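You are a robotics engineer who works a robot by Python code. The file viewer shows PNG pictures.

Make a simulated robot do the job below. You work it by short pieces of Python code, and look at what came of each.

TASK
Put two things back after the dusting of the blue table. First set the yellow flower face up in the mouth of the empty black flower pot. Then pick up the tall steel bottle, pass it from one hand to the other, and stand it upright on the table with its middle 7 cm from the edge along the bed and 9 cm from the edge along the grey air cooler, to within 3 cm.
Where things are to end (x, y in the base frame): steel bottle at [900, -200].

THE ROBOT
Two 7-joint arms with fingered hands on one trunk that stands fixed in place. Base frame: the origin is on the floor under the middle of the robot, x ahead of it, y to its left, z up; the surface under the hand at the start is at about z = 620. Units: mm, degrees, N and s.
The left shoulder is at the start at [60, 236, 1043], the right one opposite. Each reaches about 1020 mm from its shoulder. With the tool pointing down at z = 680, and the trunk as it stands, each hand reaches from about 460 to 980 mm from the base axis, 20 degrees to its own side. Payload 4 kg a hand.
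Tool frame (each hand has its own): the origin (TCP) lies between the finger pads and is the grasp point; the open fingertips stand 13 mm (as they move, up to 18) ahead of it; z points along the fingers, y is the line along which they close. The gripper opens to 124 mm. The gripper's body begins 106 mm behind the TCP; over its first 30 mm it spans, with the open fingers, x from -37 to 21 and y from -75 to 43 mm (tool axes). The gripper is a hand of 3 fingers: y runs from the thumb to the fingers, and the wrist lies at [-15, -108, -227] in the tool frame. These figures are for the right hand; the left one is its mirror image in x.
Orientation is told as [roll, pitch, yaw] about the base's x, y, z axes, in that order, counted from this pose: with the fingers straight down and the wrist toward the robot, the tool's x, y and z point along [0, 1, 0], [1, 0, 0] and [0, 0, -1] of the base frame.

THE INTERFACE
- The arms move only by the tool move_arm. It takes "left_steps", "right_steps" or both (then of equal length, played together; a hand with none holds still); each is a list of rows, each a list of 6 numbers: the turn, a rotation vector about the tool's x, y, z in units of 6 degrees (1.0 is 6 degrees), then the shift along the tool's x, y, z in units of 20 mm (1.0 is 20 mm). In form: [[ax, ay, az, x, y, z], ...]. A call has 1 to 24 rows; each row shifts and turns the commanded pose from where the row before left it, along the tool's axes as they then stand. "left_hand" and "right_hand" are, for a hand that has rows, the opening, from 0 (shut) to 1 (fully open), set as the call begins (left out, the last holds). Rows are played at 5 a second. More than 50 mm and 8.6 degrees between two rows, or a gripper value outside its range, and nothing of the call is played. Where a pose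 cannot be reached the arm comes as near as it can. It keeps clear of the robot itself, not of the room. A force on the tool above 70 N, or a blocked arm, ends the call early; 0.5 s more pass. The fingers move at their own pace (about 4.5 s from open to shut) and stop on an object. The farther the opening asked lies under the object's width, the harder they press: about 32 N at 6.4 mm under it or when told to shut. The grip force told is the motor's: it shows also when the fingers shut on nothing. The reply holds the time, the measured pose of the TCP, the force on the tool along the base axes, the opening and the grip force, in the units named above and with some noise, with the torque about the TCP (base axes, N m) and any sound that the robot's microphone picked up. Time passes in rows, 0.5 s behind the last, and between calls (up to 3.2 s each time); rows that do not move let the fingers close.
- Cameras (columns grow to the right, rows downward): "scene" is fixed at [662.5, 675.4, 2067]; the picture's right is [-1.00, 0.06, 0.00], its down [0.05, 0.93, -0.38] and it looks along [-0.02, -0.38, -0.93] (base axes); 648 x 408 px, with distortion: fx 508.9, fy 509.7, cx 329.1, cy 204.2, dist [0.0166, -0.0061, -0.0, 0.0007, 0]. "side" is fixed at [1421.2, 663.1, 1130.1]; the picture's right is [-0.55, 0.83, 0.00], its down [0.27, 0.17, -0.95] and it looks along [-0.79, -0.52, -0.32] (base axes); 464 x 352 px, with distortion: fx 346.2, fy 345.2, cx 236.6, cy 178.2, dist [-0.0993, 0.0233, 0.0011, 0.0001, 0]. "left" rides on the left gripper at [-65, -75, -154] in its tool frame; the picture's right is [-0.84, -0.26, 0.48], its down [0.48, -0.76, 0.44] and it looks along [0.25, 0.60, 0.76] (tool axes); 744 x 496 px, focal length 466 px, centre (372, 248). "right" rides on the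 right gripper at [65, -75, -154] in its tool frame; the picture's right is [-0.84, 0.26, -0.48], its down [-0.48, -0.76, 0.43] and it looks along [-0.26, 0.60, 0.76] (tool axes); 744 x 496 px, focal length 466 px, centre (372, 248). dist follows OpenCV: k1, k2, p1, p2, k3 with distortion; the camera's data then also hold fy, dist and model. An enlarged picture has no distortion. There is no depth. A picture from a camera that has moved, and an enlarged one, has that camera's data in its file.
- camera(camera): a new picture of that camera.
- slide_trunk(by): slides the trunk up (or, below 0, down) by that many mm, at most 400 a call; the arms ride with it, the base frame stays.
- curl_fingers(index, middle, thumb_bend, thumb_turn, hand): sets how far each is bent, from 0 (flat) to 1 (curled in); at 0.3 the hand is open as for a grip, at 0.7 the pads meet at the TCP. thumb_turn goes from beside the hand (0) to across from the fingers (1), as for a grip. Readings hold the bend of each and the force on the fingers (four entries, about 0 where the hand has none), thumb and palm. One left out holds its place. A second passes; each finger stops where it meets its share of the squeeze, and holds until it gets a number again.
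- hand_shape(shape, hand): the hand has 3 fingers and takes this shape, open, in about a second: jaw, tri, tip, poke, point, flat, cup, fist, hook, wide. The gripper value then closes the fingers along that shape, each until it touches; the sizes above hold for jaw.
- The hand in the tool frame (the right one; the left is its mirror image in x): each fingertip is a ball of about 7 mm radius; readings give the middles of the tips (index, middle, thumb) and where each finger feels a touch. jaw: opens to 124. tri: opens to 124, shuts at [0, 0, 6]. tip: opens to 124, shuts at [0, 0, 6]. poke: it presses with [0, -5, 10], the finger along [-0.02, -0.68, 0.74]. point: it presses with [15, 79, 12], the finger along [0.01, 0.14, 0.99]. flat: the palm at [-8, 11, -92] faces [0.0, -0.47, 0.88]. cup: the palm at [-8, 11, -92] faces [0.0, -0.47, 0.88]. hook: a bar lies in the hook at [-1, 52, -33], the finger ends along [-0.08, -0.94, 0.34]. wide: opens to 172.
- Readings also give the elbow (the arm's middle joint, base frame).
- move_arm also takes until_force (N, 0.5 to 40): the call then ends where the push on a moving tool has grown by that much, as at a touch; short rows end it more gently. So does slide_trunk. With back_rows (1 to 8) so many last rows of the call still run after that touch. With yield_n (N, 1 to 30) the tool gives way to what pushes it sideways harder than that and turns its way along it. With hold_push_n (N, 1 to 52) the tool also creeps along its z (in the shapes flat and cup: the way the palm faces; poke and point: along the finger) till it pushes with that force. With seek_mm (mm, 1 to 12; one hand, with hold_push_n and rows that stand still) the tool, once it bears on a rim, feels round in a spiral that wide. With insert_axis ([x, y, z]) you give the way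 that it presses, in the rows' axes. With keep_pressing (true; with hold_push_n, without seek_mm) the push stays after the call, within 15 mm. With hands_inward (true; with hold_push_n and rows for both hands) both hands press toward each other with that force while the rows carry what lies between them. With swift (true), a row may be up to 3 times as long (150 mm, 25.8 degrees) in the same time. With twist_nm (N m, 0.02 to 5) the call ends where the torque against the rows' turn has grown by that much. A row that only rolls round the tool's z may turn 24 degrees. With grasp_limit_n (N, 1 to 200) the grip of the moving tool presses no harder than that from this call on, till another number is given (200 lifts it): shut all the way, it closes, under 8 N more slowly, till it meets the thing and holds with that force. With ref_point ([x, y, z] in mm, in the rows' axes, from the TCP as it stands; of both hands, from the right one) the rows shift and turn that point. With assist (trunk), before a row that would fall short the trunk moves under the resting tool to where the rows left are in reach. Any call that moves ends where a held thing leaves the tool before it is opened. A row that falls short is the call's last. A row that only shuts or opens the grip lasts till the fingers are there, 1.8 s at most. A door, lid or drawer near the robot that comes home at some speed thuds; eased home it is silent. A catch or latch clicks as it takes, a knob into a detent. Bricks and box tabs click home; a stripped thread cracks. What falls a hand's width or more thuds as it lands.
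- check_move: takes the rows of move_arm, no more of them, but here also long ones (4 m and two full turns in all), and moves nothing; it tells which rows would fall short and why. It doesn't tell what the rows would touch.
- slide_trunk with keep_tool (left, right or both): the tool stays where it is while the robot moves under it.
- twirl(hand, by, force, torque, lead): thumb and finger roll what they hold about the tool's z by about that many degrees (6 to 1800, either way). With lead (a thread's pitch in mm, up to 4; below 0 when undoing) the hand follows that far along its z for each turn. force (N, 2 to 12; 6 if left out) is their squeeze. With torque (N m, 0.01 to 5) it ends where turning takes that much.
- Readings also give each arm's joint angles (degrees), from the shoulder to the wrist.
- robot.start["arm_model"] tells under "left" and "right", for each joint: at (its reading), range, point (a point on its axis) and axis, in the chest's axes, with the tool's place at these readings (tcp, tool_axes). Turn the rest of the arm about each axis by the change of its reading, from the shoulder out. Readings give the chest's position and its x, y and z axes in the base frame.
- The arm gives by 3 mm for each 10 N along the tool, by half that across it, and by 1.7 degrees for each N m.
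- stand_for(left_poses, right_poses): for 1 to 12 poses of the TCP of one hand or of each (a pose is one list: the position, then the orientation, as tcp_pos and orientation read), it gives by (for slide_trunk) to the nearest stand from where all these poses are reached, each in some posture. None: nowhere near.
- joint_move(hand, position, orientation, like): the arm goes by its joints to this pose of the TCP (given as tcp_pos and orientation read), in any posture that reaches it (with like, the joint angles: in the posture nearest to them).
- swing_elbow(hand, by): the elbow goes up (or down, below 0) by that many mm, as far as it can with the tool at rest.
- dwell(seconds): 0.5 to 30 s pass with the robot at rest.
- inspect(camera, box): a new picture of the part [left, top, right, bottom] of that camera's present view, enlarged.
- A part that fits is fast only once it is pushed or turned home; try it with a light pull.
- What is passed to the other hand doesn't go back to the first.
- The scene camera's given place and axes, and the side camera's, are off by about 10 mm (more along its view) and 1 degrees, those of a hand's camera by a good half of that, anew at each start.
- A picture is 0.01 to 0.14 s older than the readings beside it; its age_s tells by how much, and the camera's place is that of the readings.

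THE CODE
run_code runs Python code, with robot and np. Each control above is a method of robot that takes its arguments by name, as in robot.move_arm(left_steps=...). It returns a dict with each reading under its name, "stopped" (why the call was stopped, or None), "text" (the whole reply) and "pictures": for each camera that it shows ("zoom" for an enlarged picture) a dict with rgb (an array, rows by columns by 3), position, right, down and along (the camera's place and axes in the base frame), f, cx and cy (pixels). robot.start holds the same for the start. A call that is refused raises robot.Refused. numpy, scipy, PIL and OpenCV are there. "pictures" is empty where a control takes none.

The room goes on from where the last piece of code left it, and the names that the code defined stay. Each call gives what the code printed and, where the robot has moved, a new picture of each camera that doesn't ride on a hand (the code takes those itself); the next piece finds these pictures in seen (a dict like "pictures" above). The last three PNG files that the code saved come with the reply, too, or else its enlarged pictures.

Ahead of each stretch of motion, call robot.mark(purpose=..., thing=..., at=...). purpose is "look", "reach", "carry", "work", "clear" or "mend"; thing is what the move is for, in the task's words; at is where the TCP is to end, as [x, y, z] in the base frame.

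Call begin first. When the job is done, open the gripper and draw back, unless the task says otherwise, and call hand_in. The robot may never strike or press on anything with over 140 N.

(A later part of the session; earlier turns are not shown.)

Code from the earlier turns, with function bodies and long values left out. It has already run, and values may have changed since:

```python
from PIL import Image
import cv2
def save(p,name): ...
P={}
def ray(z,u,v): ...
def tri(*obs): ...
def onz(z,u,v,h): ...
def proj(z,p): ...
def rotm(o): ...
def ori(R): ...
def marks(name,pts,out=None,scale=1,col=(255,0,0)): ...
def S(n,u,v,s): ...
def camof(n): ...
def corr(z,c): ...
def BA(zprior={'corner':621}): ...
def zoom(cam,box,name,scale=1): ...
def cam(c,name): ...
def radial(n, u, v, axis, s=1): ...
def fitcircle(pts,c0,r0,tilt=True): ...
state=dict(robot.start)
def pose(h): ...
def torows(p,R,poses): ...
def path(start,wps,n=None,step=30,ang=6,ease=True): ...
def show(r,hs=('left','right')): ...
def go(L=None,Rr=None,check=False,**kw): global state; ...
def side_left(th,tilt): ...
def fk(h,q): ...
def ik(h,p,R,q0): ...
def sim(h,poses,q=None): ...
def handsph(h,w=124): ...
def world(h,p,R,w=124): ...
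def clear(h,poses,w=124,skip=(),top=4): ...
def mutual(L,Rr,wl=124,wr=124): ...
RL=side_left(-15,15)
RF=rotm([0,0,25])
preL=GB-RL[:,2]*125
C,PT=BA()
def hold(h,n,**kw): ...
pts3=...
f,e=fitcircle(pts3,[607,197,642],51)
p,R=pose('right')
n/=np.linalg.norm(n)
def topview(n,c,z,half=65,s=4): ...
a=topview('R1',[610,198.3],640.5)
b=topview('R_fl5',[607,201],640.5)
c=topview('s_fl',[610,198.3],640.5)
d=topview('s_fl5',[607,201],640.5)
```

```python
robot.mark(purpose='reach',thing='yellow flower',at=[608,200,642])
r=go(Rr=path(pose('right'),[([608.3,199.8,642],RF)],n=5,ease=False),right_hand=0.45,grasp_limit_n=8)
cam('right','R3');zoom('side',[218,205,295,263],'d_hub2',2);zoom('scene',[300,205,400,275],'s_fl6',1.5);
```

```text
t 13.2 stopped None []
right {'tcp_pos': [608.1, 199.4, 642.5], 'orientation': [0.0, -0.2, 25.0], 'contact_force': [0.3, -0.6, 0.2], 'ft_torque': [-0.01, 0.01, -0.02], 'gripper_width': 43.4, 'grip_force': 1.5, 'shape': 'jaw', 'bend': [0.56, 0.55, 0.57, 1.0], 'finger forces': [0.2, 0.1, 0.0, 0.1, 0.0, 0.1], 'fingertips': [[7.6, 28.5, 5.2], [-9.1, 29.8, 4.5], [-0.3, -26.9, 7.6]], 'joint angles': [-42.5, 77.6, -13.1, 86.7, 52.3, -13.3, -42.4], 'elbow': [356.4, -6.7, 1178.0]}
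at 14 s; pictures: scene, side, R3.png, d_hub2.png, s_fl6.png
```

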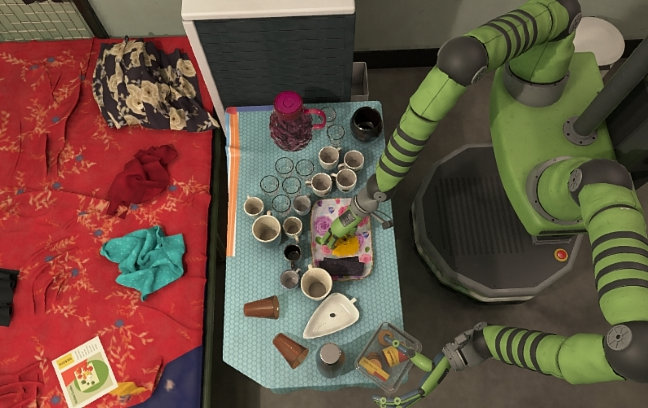

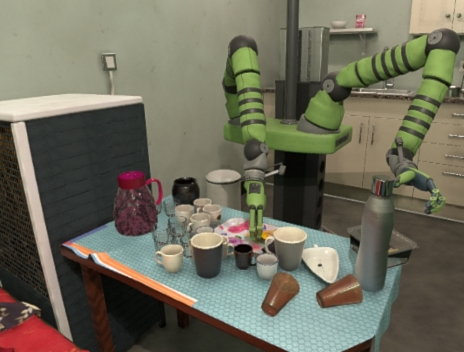

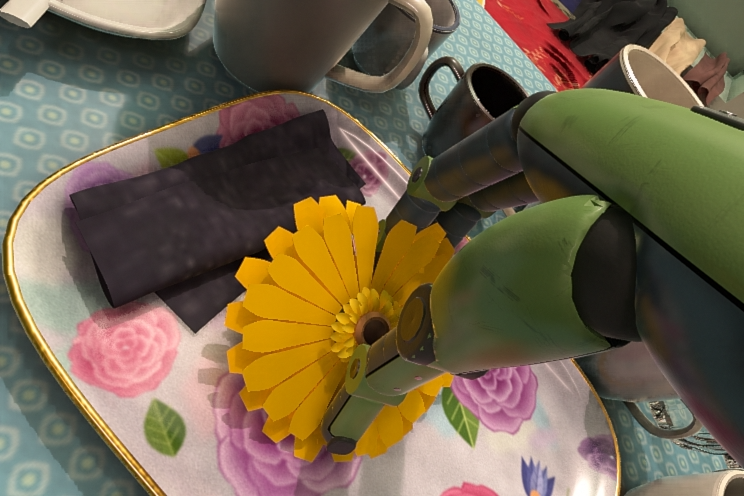

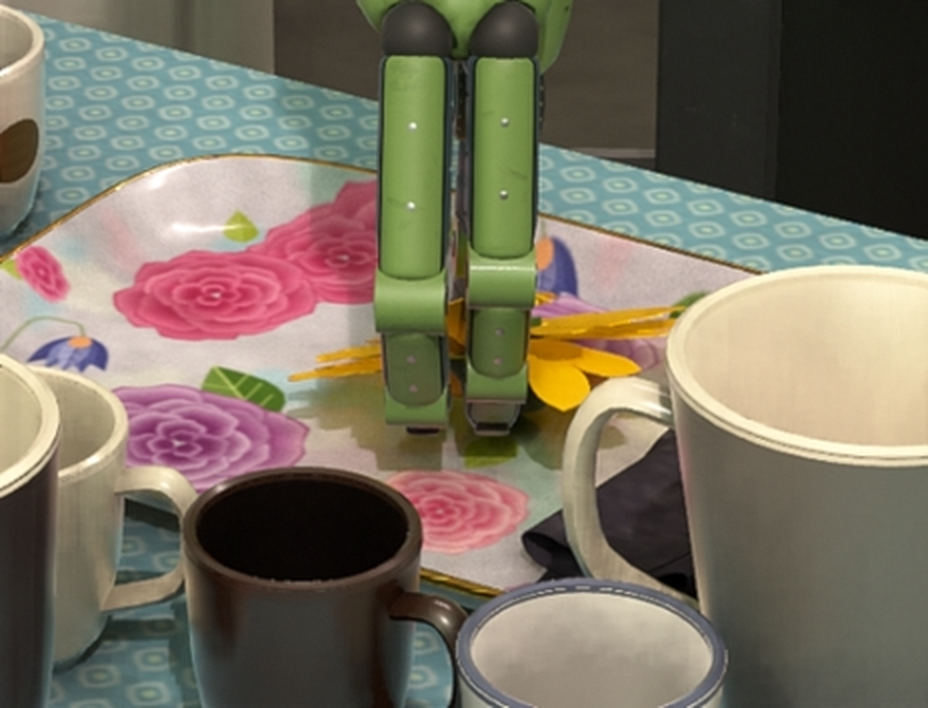

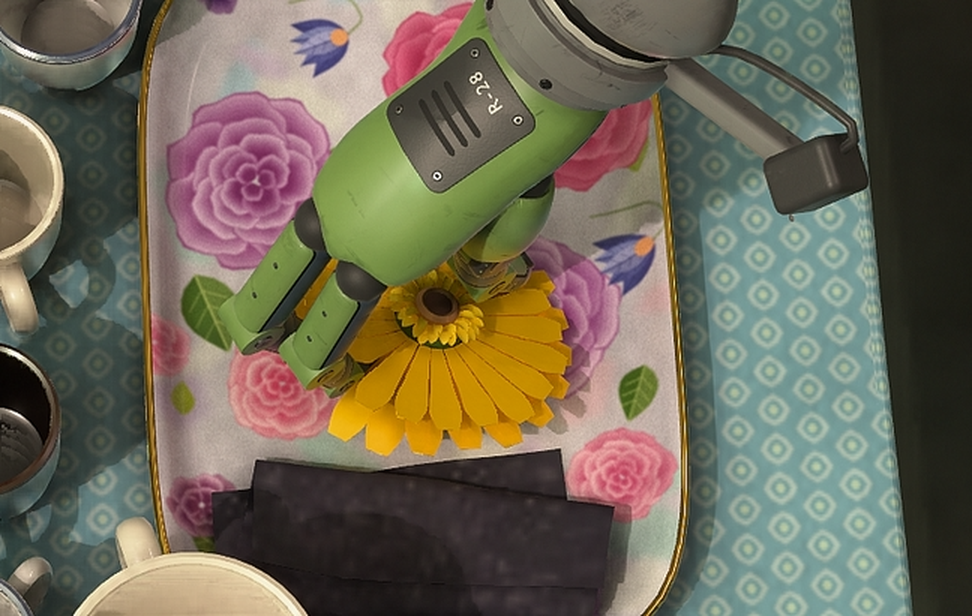

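```python
r=robot.camera(camera='right');print(r['text'])
hub=tri(S('s_fl6',435,302,1.5),('R3',376,329));print(hub)
p,R=pose('right');print('hub top in tool',R.T@(hub[0]-p))
pts4=[('R3',u,v) for u,v in [(271,233),(241,269),(227,314),(229,361),(246,404),(271,439),(378,454),(405,435),(428,409),(444,384)]]
pts4+=[S('s_fl6',u,v,1.5) for u,v in [(467,446),(507,444),(541,422),(563,387),(571,347),(564,315)]]
pts4+=[S('d_hub2',u,v,2) for u,v in [(289,378)]]
f,e=fitcircle(pts4,[612,203,642],51);print(f,e)
n=np.array([f[4],f[5],1]);n/=np.linalg.norm(n);print(R.T@(f[:3]-p),R.T@n)
zoom('right',[215,185,475,475],'R_fl6');zoom('scene',[320,225,372,262],'s_fl7',1.5);
```

```text
taken
(array([609.1, 205.7, 655.7]), [0.5, 0.5])
hub top in tool [  5.2871208    3.61485769 -13.18746213]
[ 6.12134e+02  2.07420e+02  6.41440e+02  5.09890e+01 -3.80000e-01
 -4.27000e-01] [ 1.5  1.9  0.7 -1.1 -2.6 -1.9 -0.4 -1.4 -2.3 -2.1  0.9  2.1  0.3 -0.8
  0.5  1.4  0.4]
[5.56374638 7.04170106 1.08458673] [-0.19655424 -0.45263436 -0.86976351]
at 14 s; pictures: R_fl6.png, s_fl7.png
```

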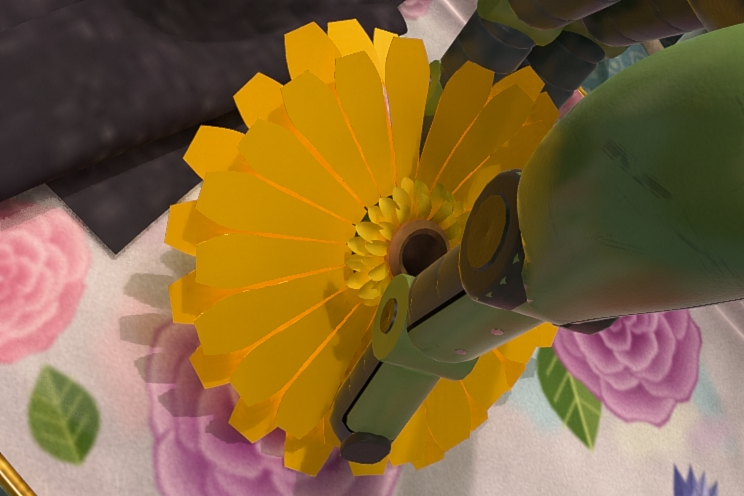

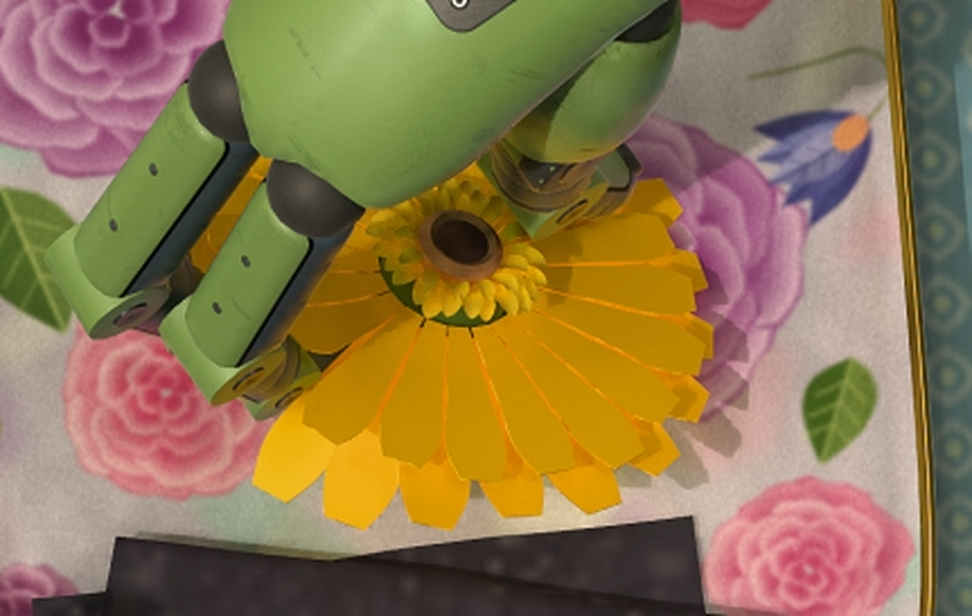

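```python
robot.mark(purpose='mend',thing='yellow flower',at=[608,201,666])
p,R=pose('right')
ps=[(p,R)]*13+path((p,R),[([608,201,666],RF)],n=4)
r=go(Rr=ps,right_hand=0.95)
cam('right','R4');zoom('side',[218,205,295,263],'d_hub3',2);zoom('scene',[300,205,400,275],'s_fl8',1.5);
```

```text
t 18.5 stopped None []
right {'tcp_pos': [608.3, 199.6, 666.8], 'orientation': [0.2, 0.4, 25.1], 'contact_force': [-0.2, -0.3, -0.5], 'ft_torque': [-0.04, -0.02, -0.01], 'gripper_width': 114.0, 'grip_force': 0.0, 'shape': 'jaw', 'bend': [0.32, 0.32, 0.1, 0.98], 'finger forces': [0.0, 0.0, 0.1, 0.0, 0.0, 0.0], 'fingertips': [[8.3, 66.5, 5.0], [-8.7, 66.4, 4.8], [-0.6, -66.4, 2.4]], 'joint angles': [-45.6, 75.6, -16.3, 87.7, 55.6, -9.8, -43.1], 'elbow': [343.6, -1.2, 1193.9]}
at 19 s; pictures: scene, side, R4.png, d_hub3.png, s_fl8.png
```

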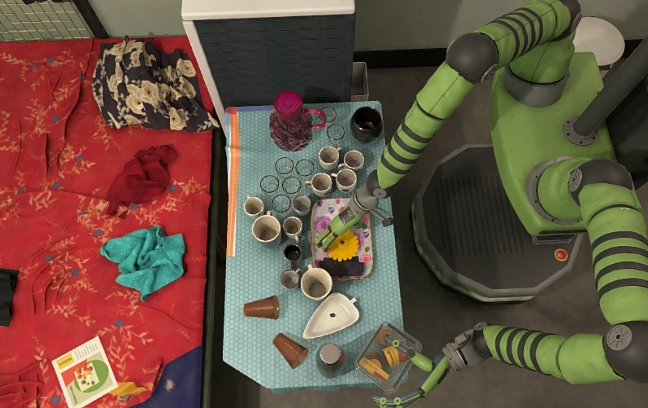

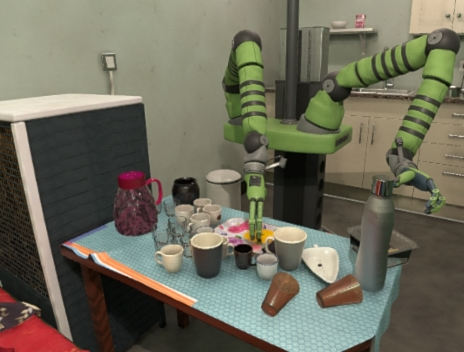

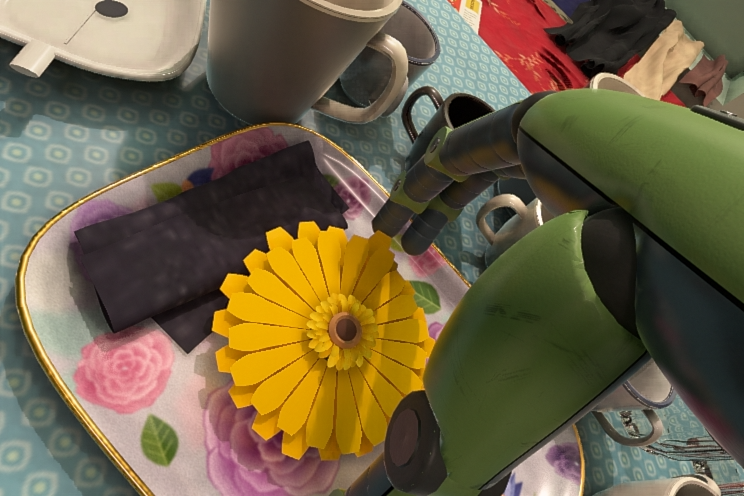

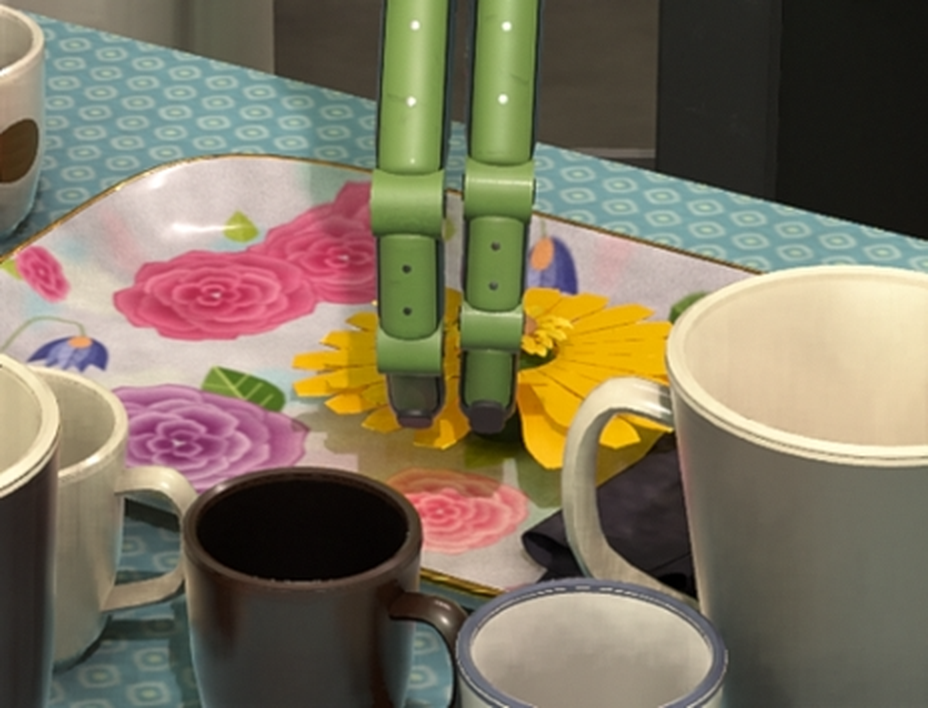

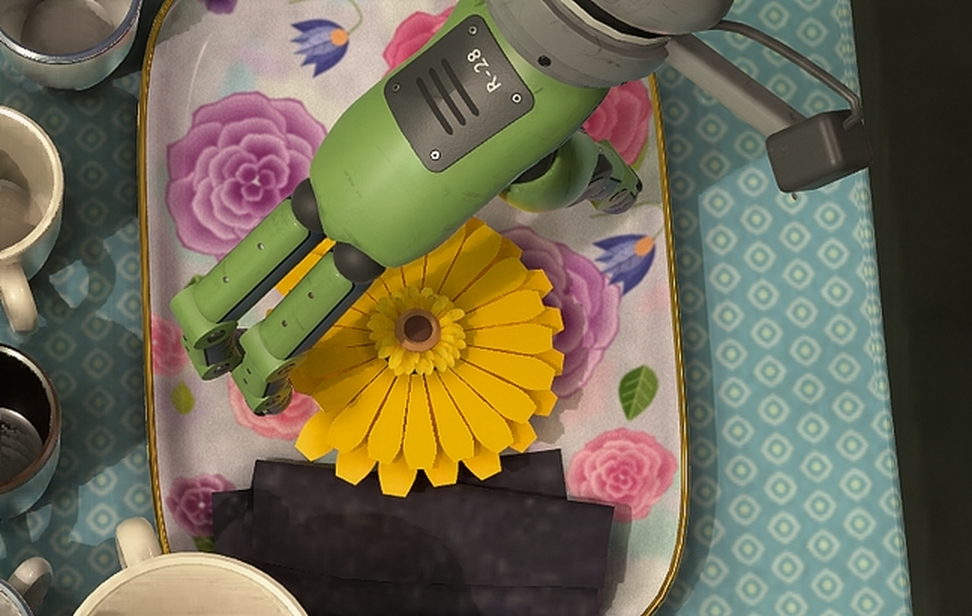

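```python
hub=tri(S('s_fl8',418,328,1.5),('R4',346,329));print(hub)
zoom('side',[240,222,280,252],'d_hub4',2)
H=hub[0]
robot.mark(purpose='mend',thing='yellow flower',at=[float(H[0]),float(H[1]),666])
r=go(Rr=path(pose('right'),[([H[0]+1,H[1]+1,666],RF)],n=3))
cam('right','R5');zoom('side',[240,222,280,252],'d_hub5',2);
```

```text
(array([615.3, 212.7, 652.9]), [0.3, 0.3])
t 20.1 stopped None []
right {'tcp_pos': [615.6, 215.7, 666.2], 'orientation': [-0.1, 0.0, 25.0], 'contact_force': [0.3, 0.2, -0.7], 'ft_torque': [0.0, -0.01, 0.03], 'gripper_width': 114.0, 'grip_force': 0.0, 'shape': 'jaw', 'bend': [0.32, 0.32, 0.1, 0.98], 'finger forces': [0.0, 0.1, 0.0, 0.0, 0.0, 0.1], 'fingertips': [[8.3, 66.5, 5.0], [-8.7, 66.4, 4.8], [-0.6, -66.4, 2.4]], 'joint angles': [-49.0, 78.1, -20.6, 84.3, 59.7, -6.3, -43.2], 'elbow': [330.7, 21.4, 1183.8]}
at 20 s; pictures: scene, side, d_hub4.png, R5.png, d_hub5.png
```

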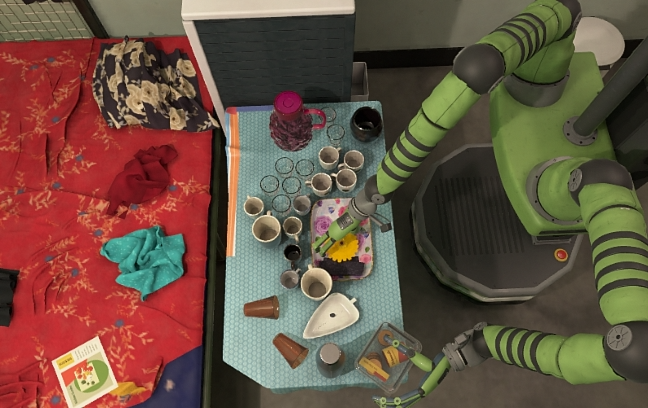

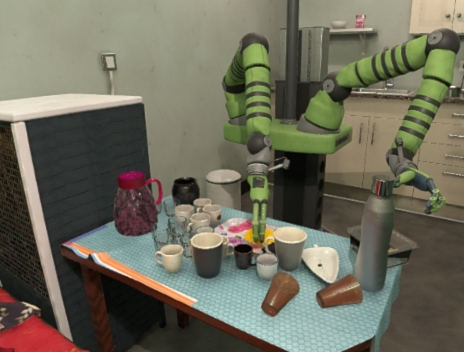

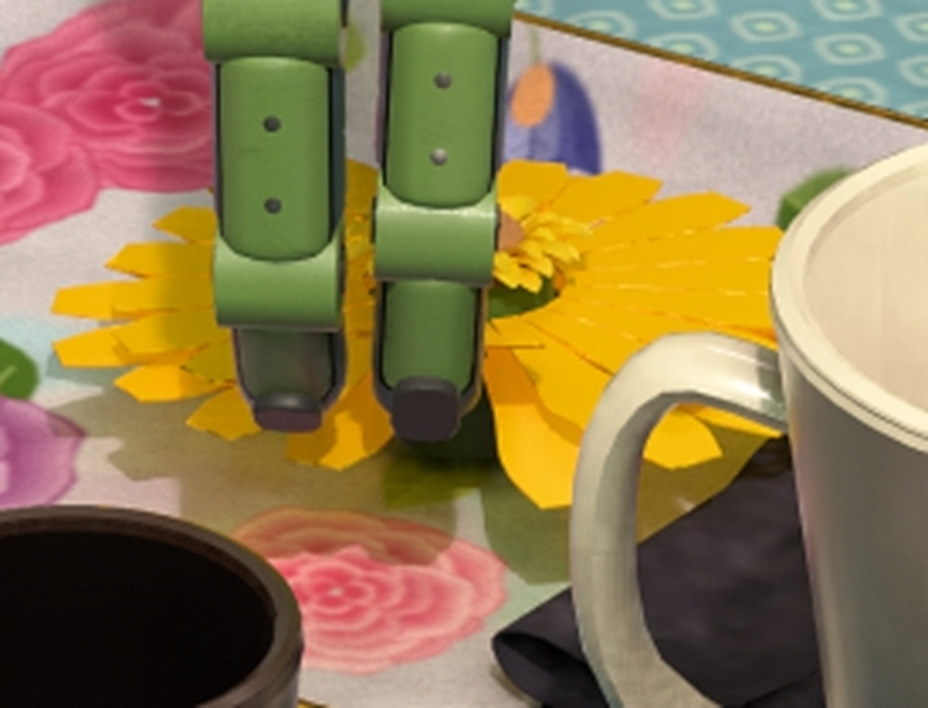

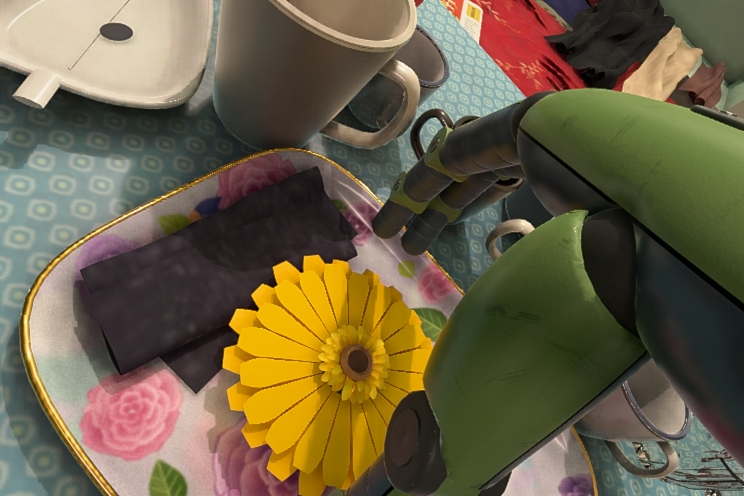

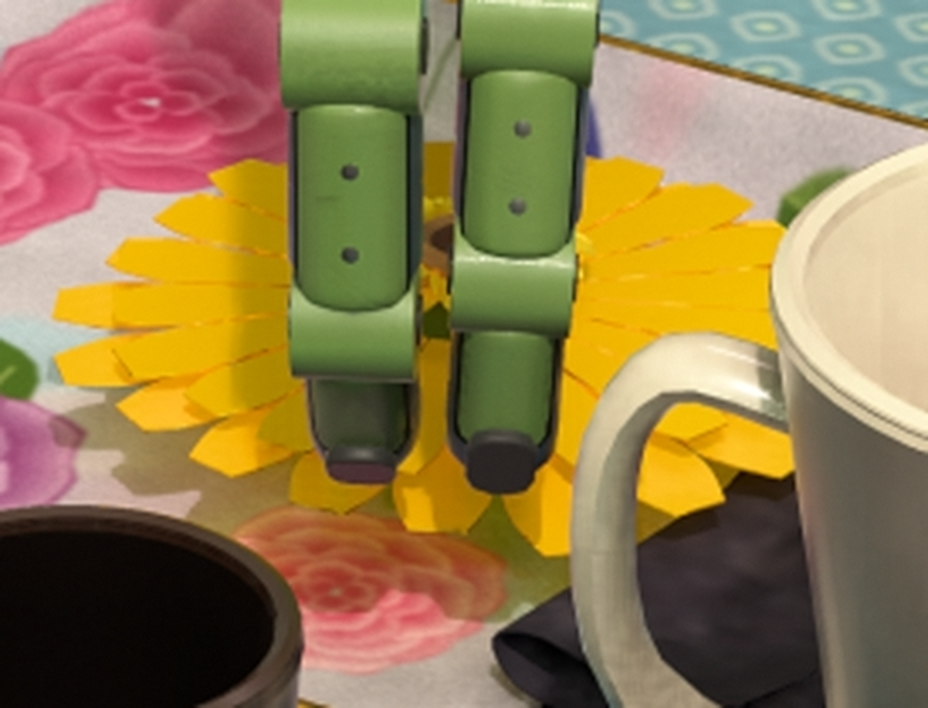

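```python
H=onz('R5',358,360,652.7);print(H)
CMD={'right':(np.array([616.2,215.5,664.7]),rotm([-.2,-.2,24.9])),'left':(preL.copy(),RL.copy())}
def meas(h): return np.array(state[h+'_tcp_pos'],float),rotm(state[h+'_orientation'])
def pose(h): return CMD[h]
def go(L=None,Rr=None,check=False,**kw):
    a={}
    if L is not None:a['left_steps']=torows(*pose('left'),L)
    if Rr is not None:a['right_steps']=torows(*pose('right'),Rr)
    if check:
        r=robot.check_move(**a);print(r['text']);return r
    r=robot.move_arm(**a,**kw);state.update(r);hs=[]
    for h,x in(('left',L),('right',Rr)):
        if x is not None:
            hs.append(h);CMD[h]=(np.array(x[-1][0],float),x[-1][1]) if r['stopped'] is None else meas(h)
    show(r,hs);return r
def hold(h,n,**kw):
    return go(**{'L' if h=='left' else 'Rr':[pose(h)]*n},**kw)
robot.mark(purpose='mend',thing='yellow flower',at=[float(H[0]),float(H[1]),652])
ps=path(pose('right'),[([H[0]+.5,H[1]+.3,662],RF)],n=13,ease=False)
ps+=path(ps[-1],[([H[0]+.5,H[1]+.3,651.5],RF)],n=4)
r=go(Rr=ps,right_hand=0.32,grasp_limit_n=200,until_force=3)
cam('right','R6');zoom('side',[240,222,280,252],'d_hub6',2);zoom('scene',[320,225,372,262],'s_fl9',1.5);
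```

```text
[617.1 214.4 652.7]
t 25.6 stopped None []
right {'tcp_pos': [617.4, 215.0, 652.2], 'orientation': [-0.1, -0.1, 25.0], 'contact_force': [-0.5, -0.4, 0.2], 'ft_torque': [-0.02, 0.03, -0.02], 'gripper_width': 38.7, 'grip_force': 0.1, 'shape': 'jaw', 'bend': [0.57, 0.57, 0.57, 1.0], 'finger forces': [0.0, 0.1, 0.0, 0.0, 0.2, 0.0], 'fingertips': [[8.7, 26.3, 5.2], [-8.7, 26.8, 5.0], [0.2, -27.3, 7.6]], 'joint angles': [-47.4, 79.5, -19.2, 83.1, 58.4, -7.5, -42.9], 'elbow': [339.3, 17.7, 1173.8]}
at 26 s; pictures: scene, side, R6.png, d_hub6.png, s_fl9.png
```

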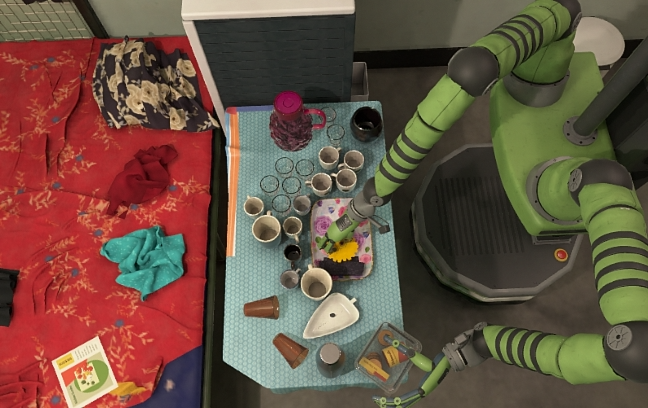

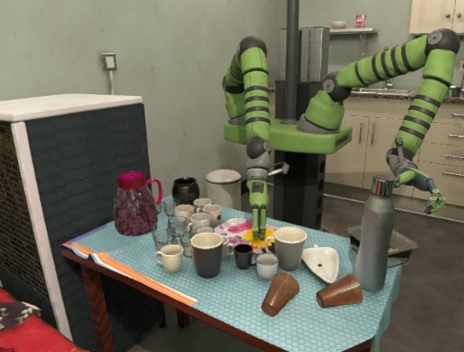

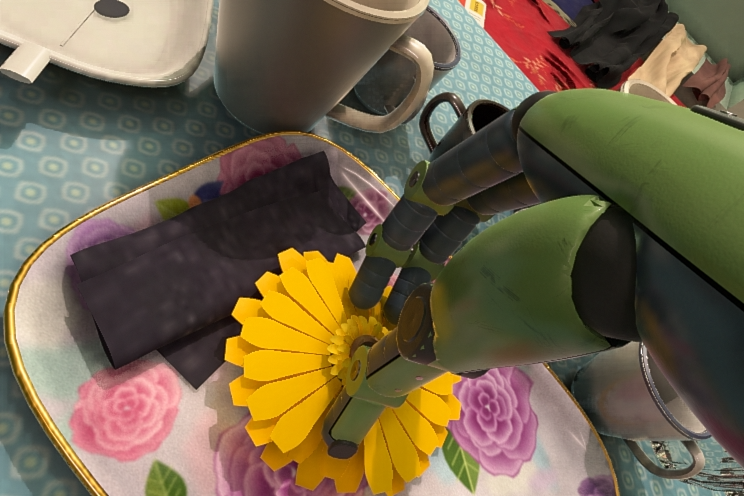

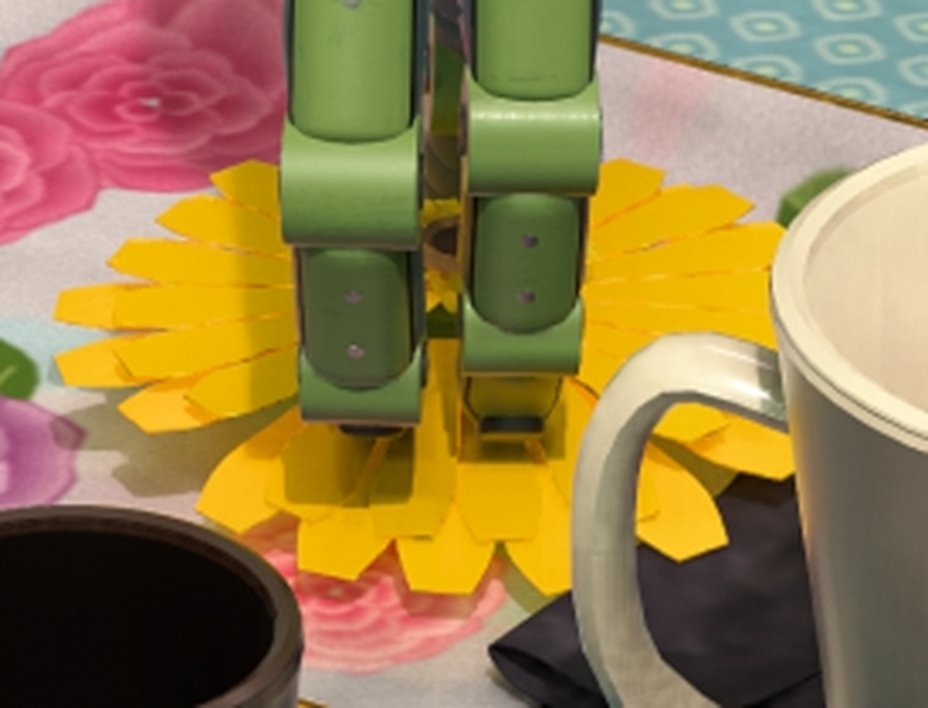

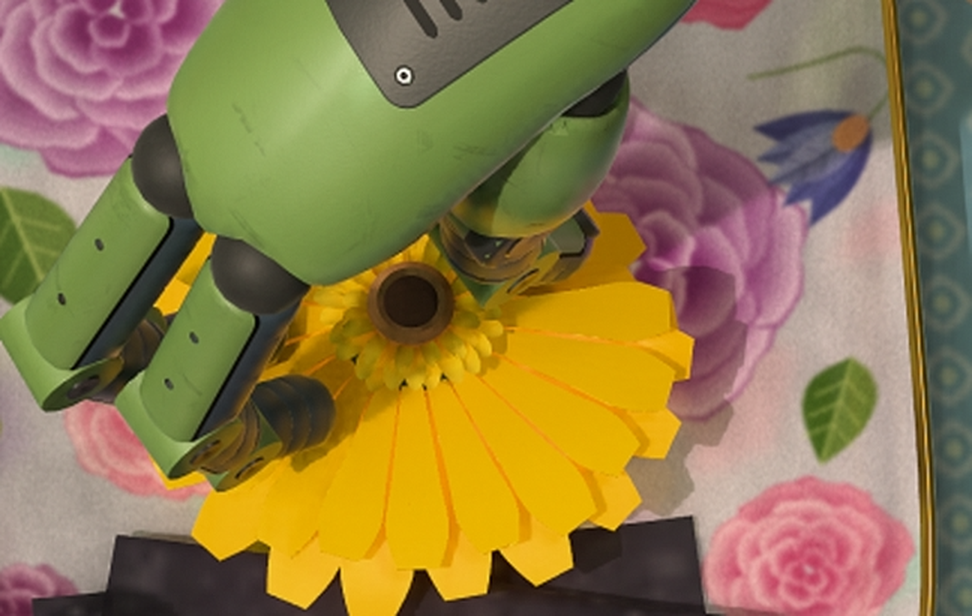

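```python
p,R=pose('right')
robot.mark(purpose='reach',thing='yellow flower',at=[617.5,214.7,649.5])
r=go(Rr=[(p+[0,0,-1.2],R)]+[(p+[0,0,-2.2],R)]*5,right_hand=0.0,grasp_limit_n=8)
cam('right','R7');zoom('side',[240,222,280,252],'d_hub7',2);zoom('scene',[320,225,372,262],'s_fl10',1.5);
```

```text
t 26.9 stopped None []
right {'tcp_pos': [619.8, 214.8, 649.4], 'orientation': [-0.1, -0.1, 25.0], 'contact_force': [-0.6, 0.8, 3.6], 'mean force': [0.1, 0.35, 2.66], 'ft_torque': [-0.02, 0.01, 0.0], 'gripper_width': 29.5, 'grip_force': 8.2, 'shape': 'jaw', 'bend': [0.62, 0.62, 0.59, 1.0], 'finger forces': [4.2, 1.8, 0.0, 0.0, 7.3, 0.0], 'fingertips': [[8.2, 19.9, 4.6], [-8.7, 18.4, 3.9], [-1.8, -23.6, 7.9]], 'touch': [[6.5, 15.1, 4.3], [-6.3, 13.8, 3.7], [0.5, -14.2, -1.2]], 'joint angles': [-47.3, 79.7, -19.2, 82.8, 58.4, -7.4, -42.9], 'elbow': [340.9, 18.5, 1173.4]}
at 27 s; pictures: scene, side, R7.png, d_hub7.png, s_fl10.png
```

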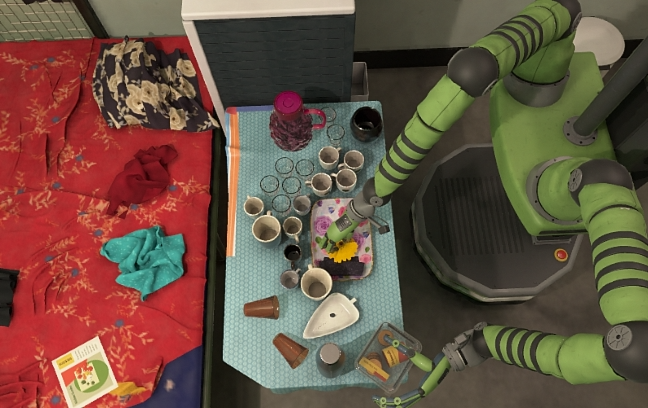

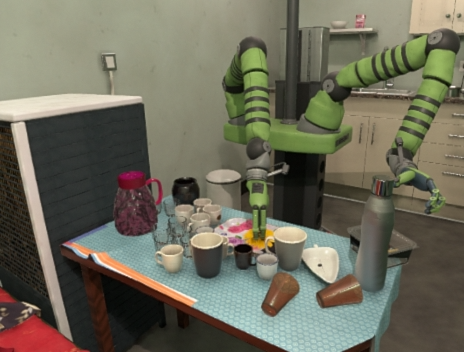

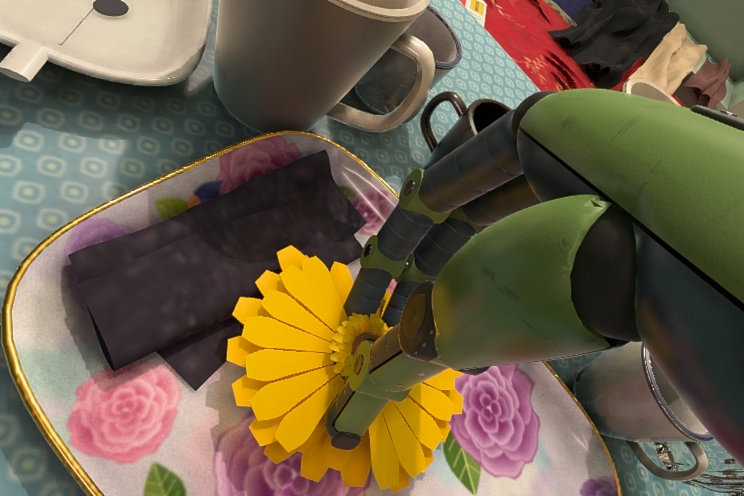

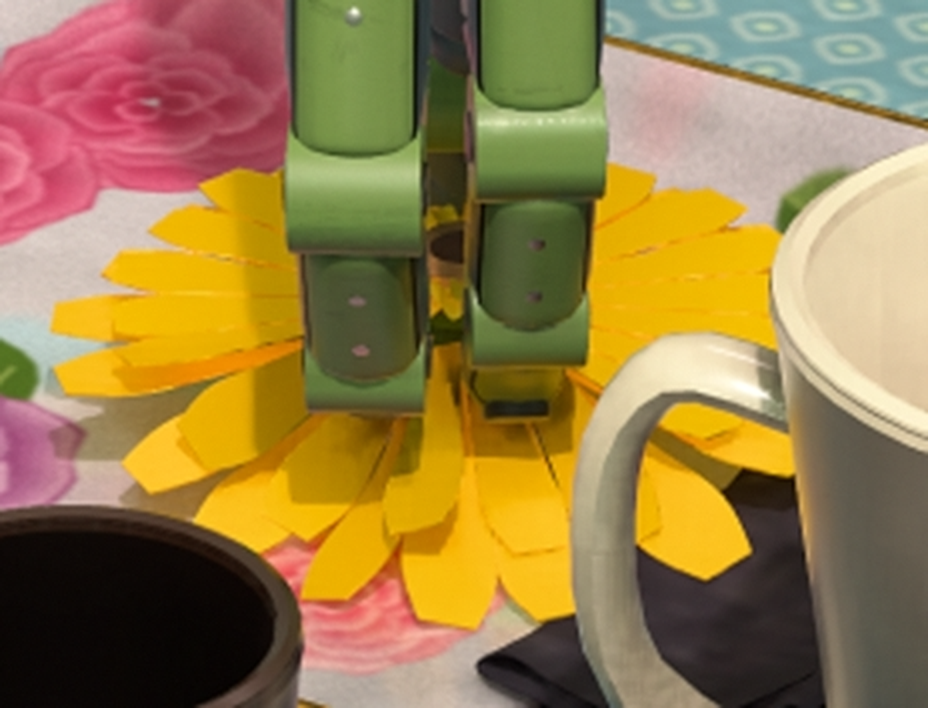

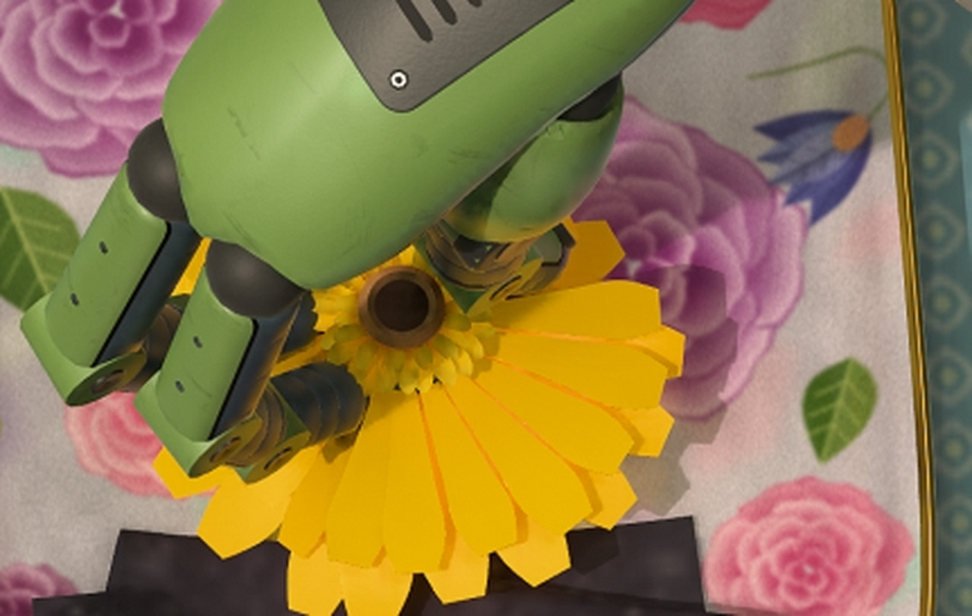

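```python
robot.mark(purpose='carry',thing='yellow flower',at=[520.5,-159.3,732])
r=go(Rr=path(pose('right'),[([616,210,690],RF),([610,190,745],RF)],n=8))
cam('right','R8');zoom('side',[215,170,295,231],'d_hub8',2);zoom('scene',[335,95,400,150],'s_pot2',1.5);
```

```text
t 29.0 stopped None []
right {'tcp_pos': [611.6, 190.5, 745.0], 'orientation': [-0.1, -0.1, 25.0], 'contact_force': [-0.1, 0.8, -0.5], 'ft_torque': [0.03, -0.04, 0.03], 'gripper_width': 29.4, 'grip_force': 7.3, 'shape': 'jaw', 'bend': [0.62, 0.62, 0.59, 1.0], 'finger forces': [4.3, 1.9, 0.0, 0.1, 6.2, 0.0], 'fingertips': [[8.6, 19.1, 5.3], [-8.7, 18.4, 3.9], [-1.8, -23.6, 7.9]], 'touch': [[6.0, 14.5, 4.3], [-5.5, 13.9, 4.9], [0.2, -14.0, 0.3]], 'joint angles': [-54.1, 68.7, -26.6, 92.3, 59.7, -1.2, -42.3], 'elbow': [298.3, 9.1, 1249.4]}
at 29 s; pictures: scene, side, R8.png, d_hub8.png, s_pot2.png
```

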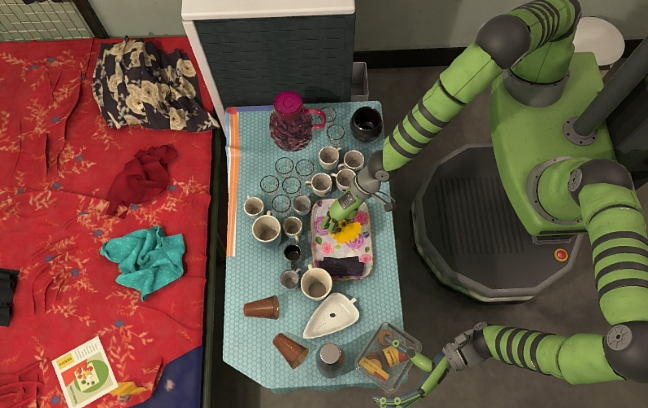

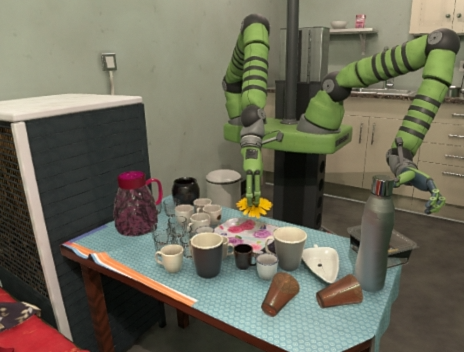

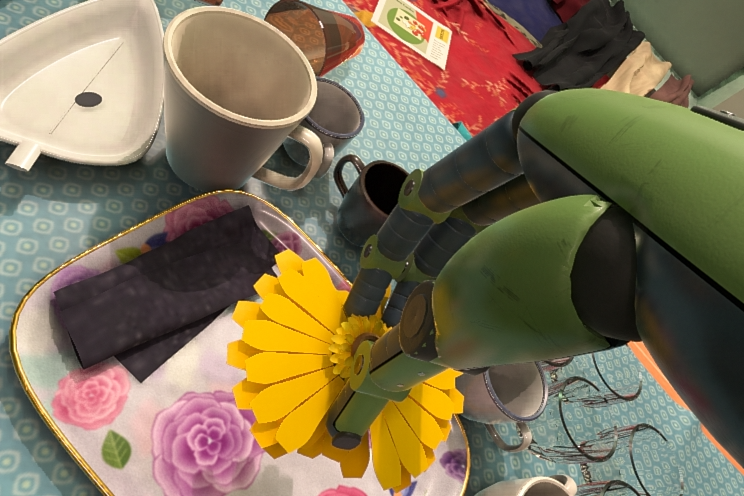

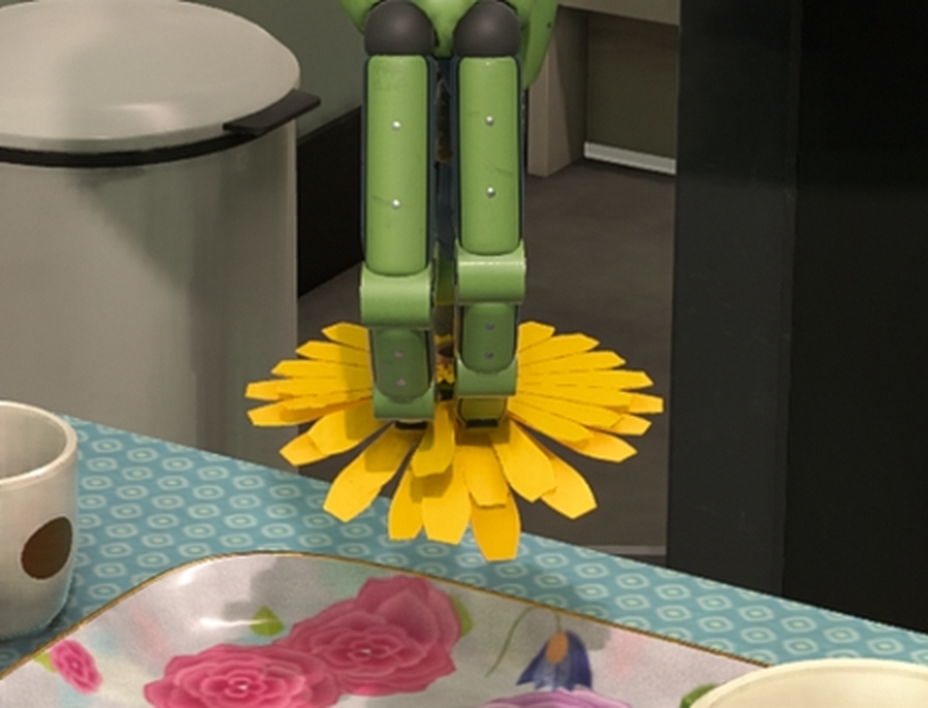

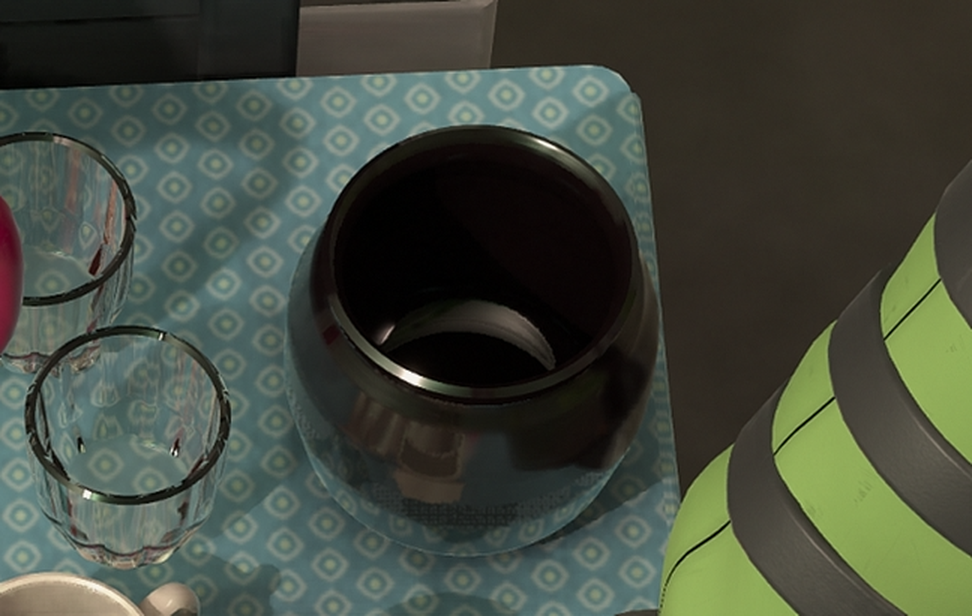

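```python
rim=[S('s_pot2',u,v,1.5) for u,v in [(326,260),(481,124),(642,265),(487,405),(372,163),(590,162),(372,360),(600,361)]]+[('d_pot',u,v) for u,v in [(141,100),(279,94),(210,73),(212,117)]]
print(fitcircle(rim,[520,-160,717],44,tilt=False))
RP=rotm([0,0,0])
ps=path(pose('right'),[([570,30,785],rotm([0,0,13])),([520.5,-159.3,772],RP)],n=15)
clear('right',ps,30)
robot.mark(purpose='carry',thing='yellow flower',at=[520.5,-159.3,738])
r=go(Rr=ps)
cam('right','R9');zoom('side',[147,145,225,204],'d_pot9',2);zoom('scene',[335,85,410,150],'s_pot9',1.5);
```

```text
(array([ 519.503, -158.879,  717.898,   43.421,    0.   ,    0.   ]), array([-0.5,  0.6, -0.3,  1.5, -0. ,  0.3,  0.3,  0.4,  0.1, -0.9, -0.5,
       -0.5]))
right [('potrim', (41, 14)), ('jughandle', (64, 12)), ('pot', (69, 14)), ('m2', (93, 11))]
t 32.7 stopped None []
right {'tcp_pos': [520.4, -160.0, 773.0], 'orientation': [0.1, 0.0, -0.2], 'contact_force': [-1.1, -0.1, -0.3], 'ft_torque': [0.02, 0.0, 0.0], 'gripper_width': 29.4, 'grip_force': 8.1, 'shape': 'jaw', 'bend': [0.62, 0.62, 0.59, 1.0], 'finger forces': [4.2, 1.9, 0.1, 0.1, 6.3, 0.0], 'fingertips': [[8.6, 19.1, 5.3], [-8.7, 18.4, 3.9], [-1.8, -23.6, 7.9]], 'touch': [[6.0, 15.0, 5.5], [-6.2, 13.6, 4.5], [0.7, -14.4, -0.3]], 'joint angles': [-19.3, 36.0, -13.7, 136.5, 29.3, -30.3, -26.4], 'elbow': [312.3, -264.2, 1347.8]}
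at 33 s; pictures: scene, side, R9.png, d_pot9.png, s_pot9.png
```

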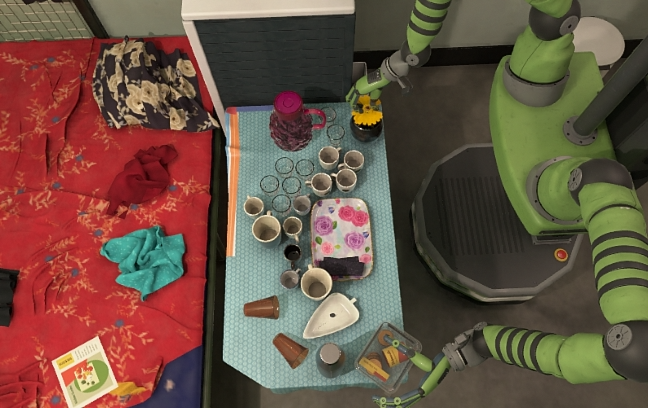

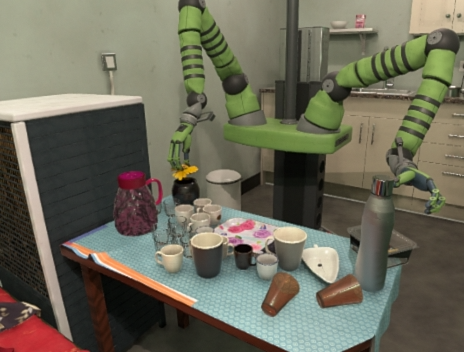

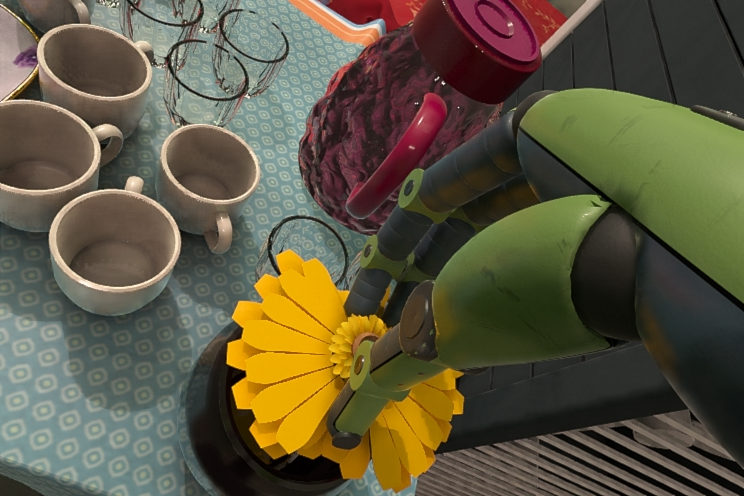

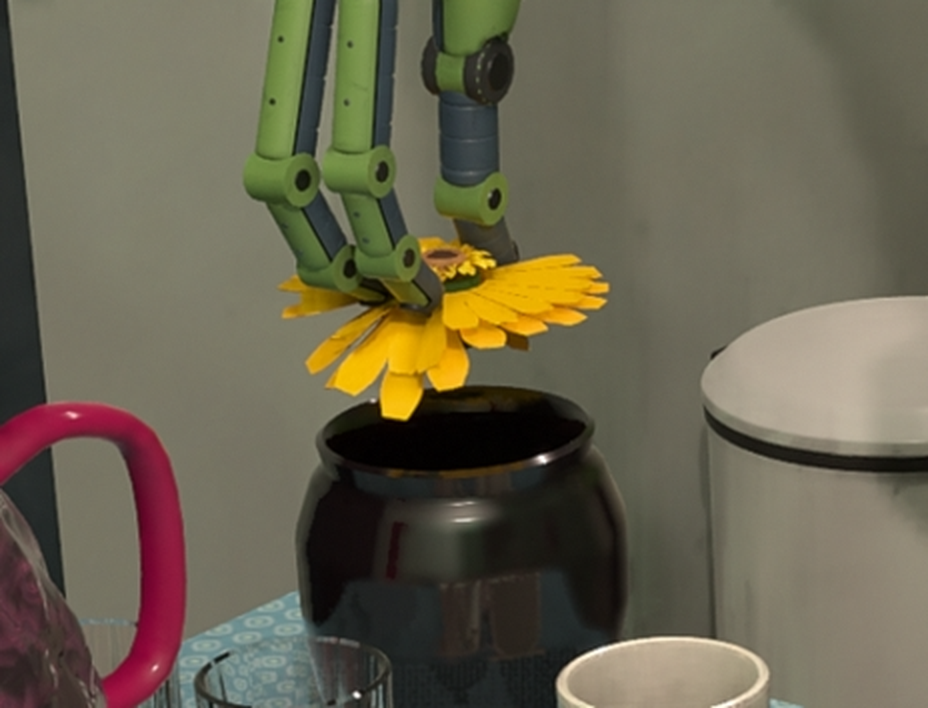

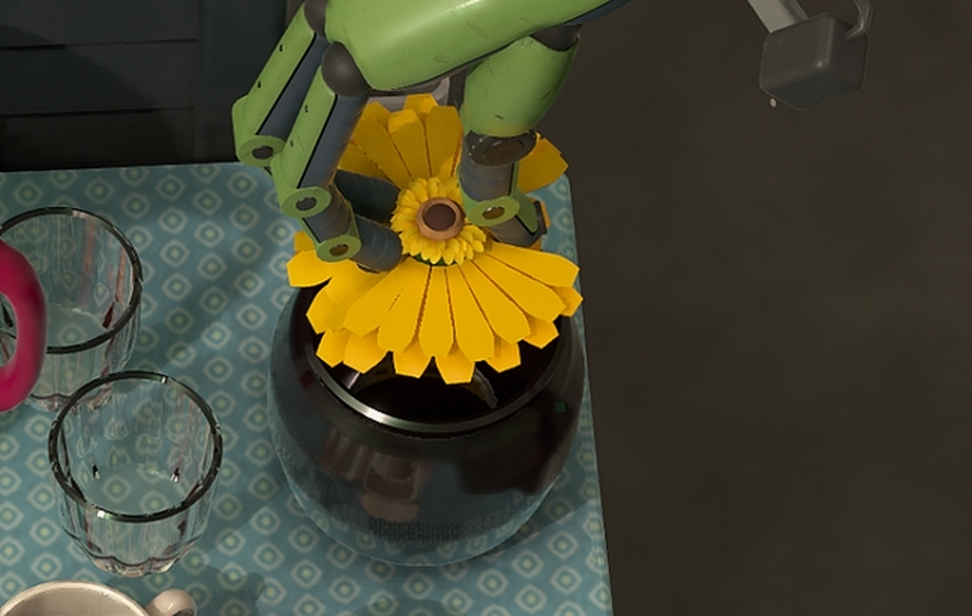

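```python
print('hub',tri(S('s_pot9',440,217,1.5),S('d_pot9',444,255,2)))
print('tip',tri(S('s_pot9',288,273,1.5),S('d_pot9',396,419,2)))
for n,uv in [('m2',(115,240)),('m1',(210,164)),('m4',(95,62))]:print(n,onz('R9',*uv,PT[n][2]),PT[n].round(1))
zoom('right',[190,330,470,496],'R_p9')
z=P['R_p9'];im=(255*(np.asarray(z['rgb'])/255.)**.55).astype(np.uint8).copy()
for rr in (39.5,43.5):
  for a in np.arange(0,360,6):
    u,v=proj(z,[520+rr*np.cos(np.radians(a)),-159+rr*np.sin(np.radians(a)),717.5]);cv2.circle(im,(int(u),int(v)),1,(255,0,0),-1)
Image.fromarray(im).save('R_p9.png')
zoom('scene',[350,98,390,128],'s_p9',1.5);
```

```text
hub (array([ 521.8, -158.9,  775.1]), [0.3, 0.3])
tip (array([ 563.5, -155.1,  738.3]), [9.2, 9.2])
m2 [564.9 -44.3 675.5] [566.2 -42.7 675.5]
m1 [641.7 -61.8 674.9] [642.1 -60.9 674.9]
m4 [668.5  28.3 674. ] [667.4  27.9 674. ]
at 33 s; pictures: R_p9.png, s_p9.png
```

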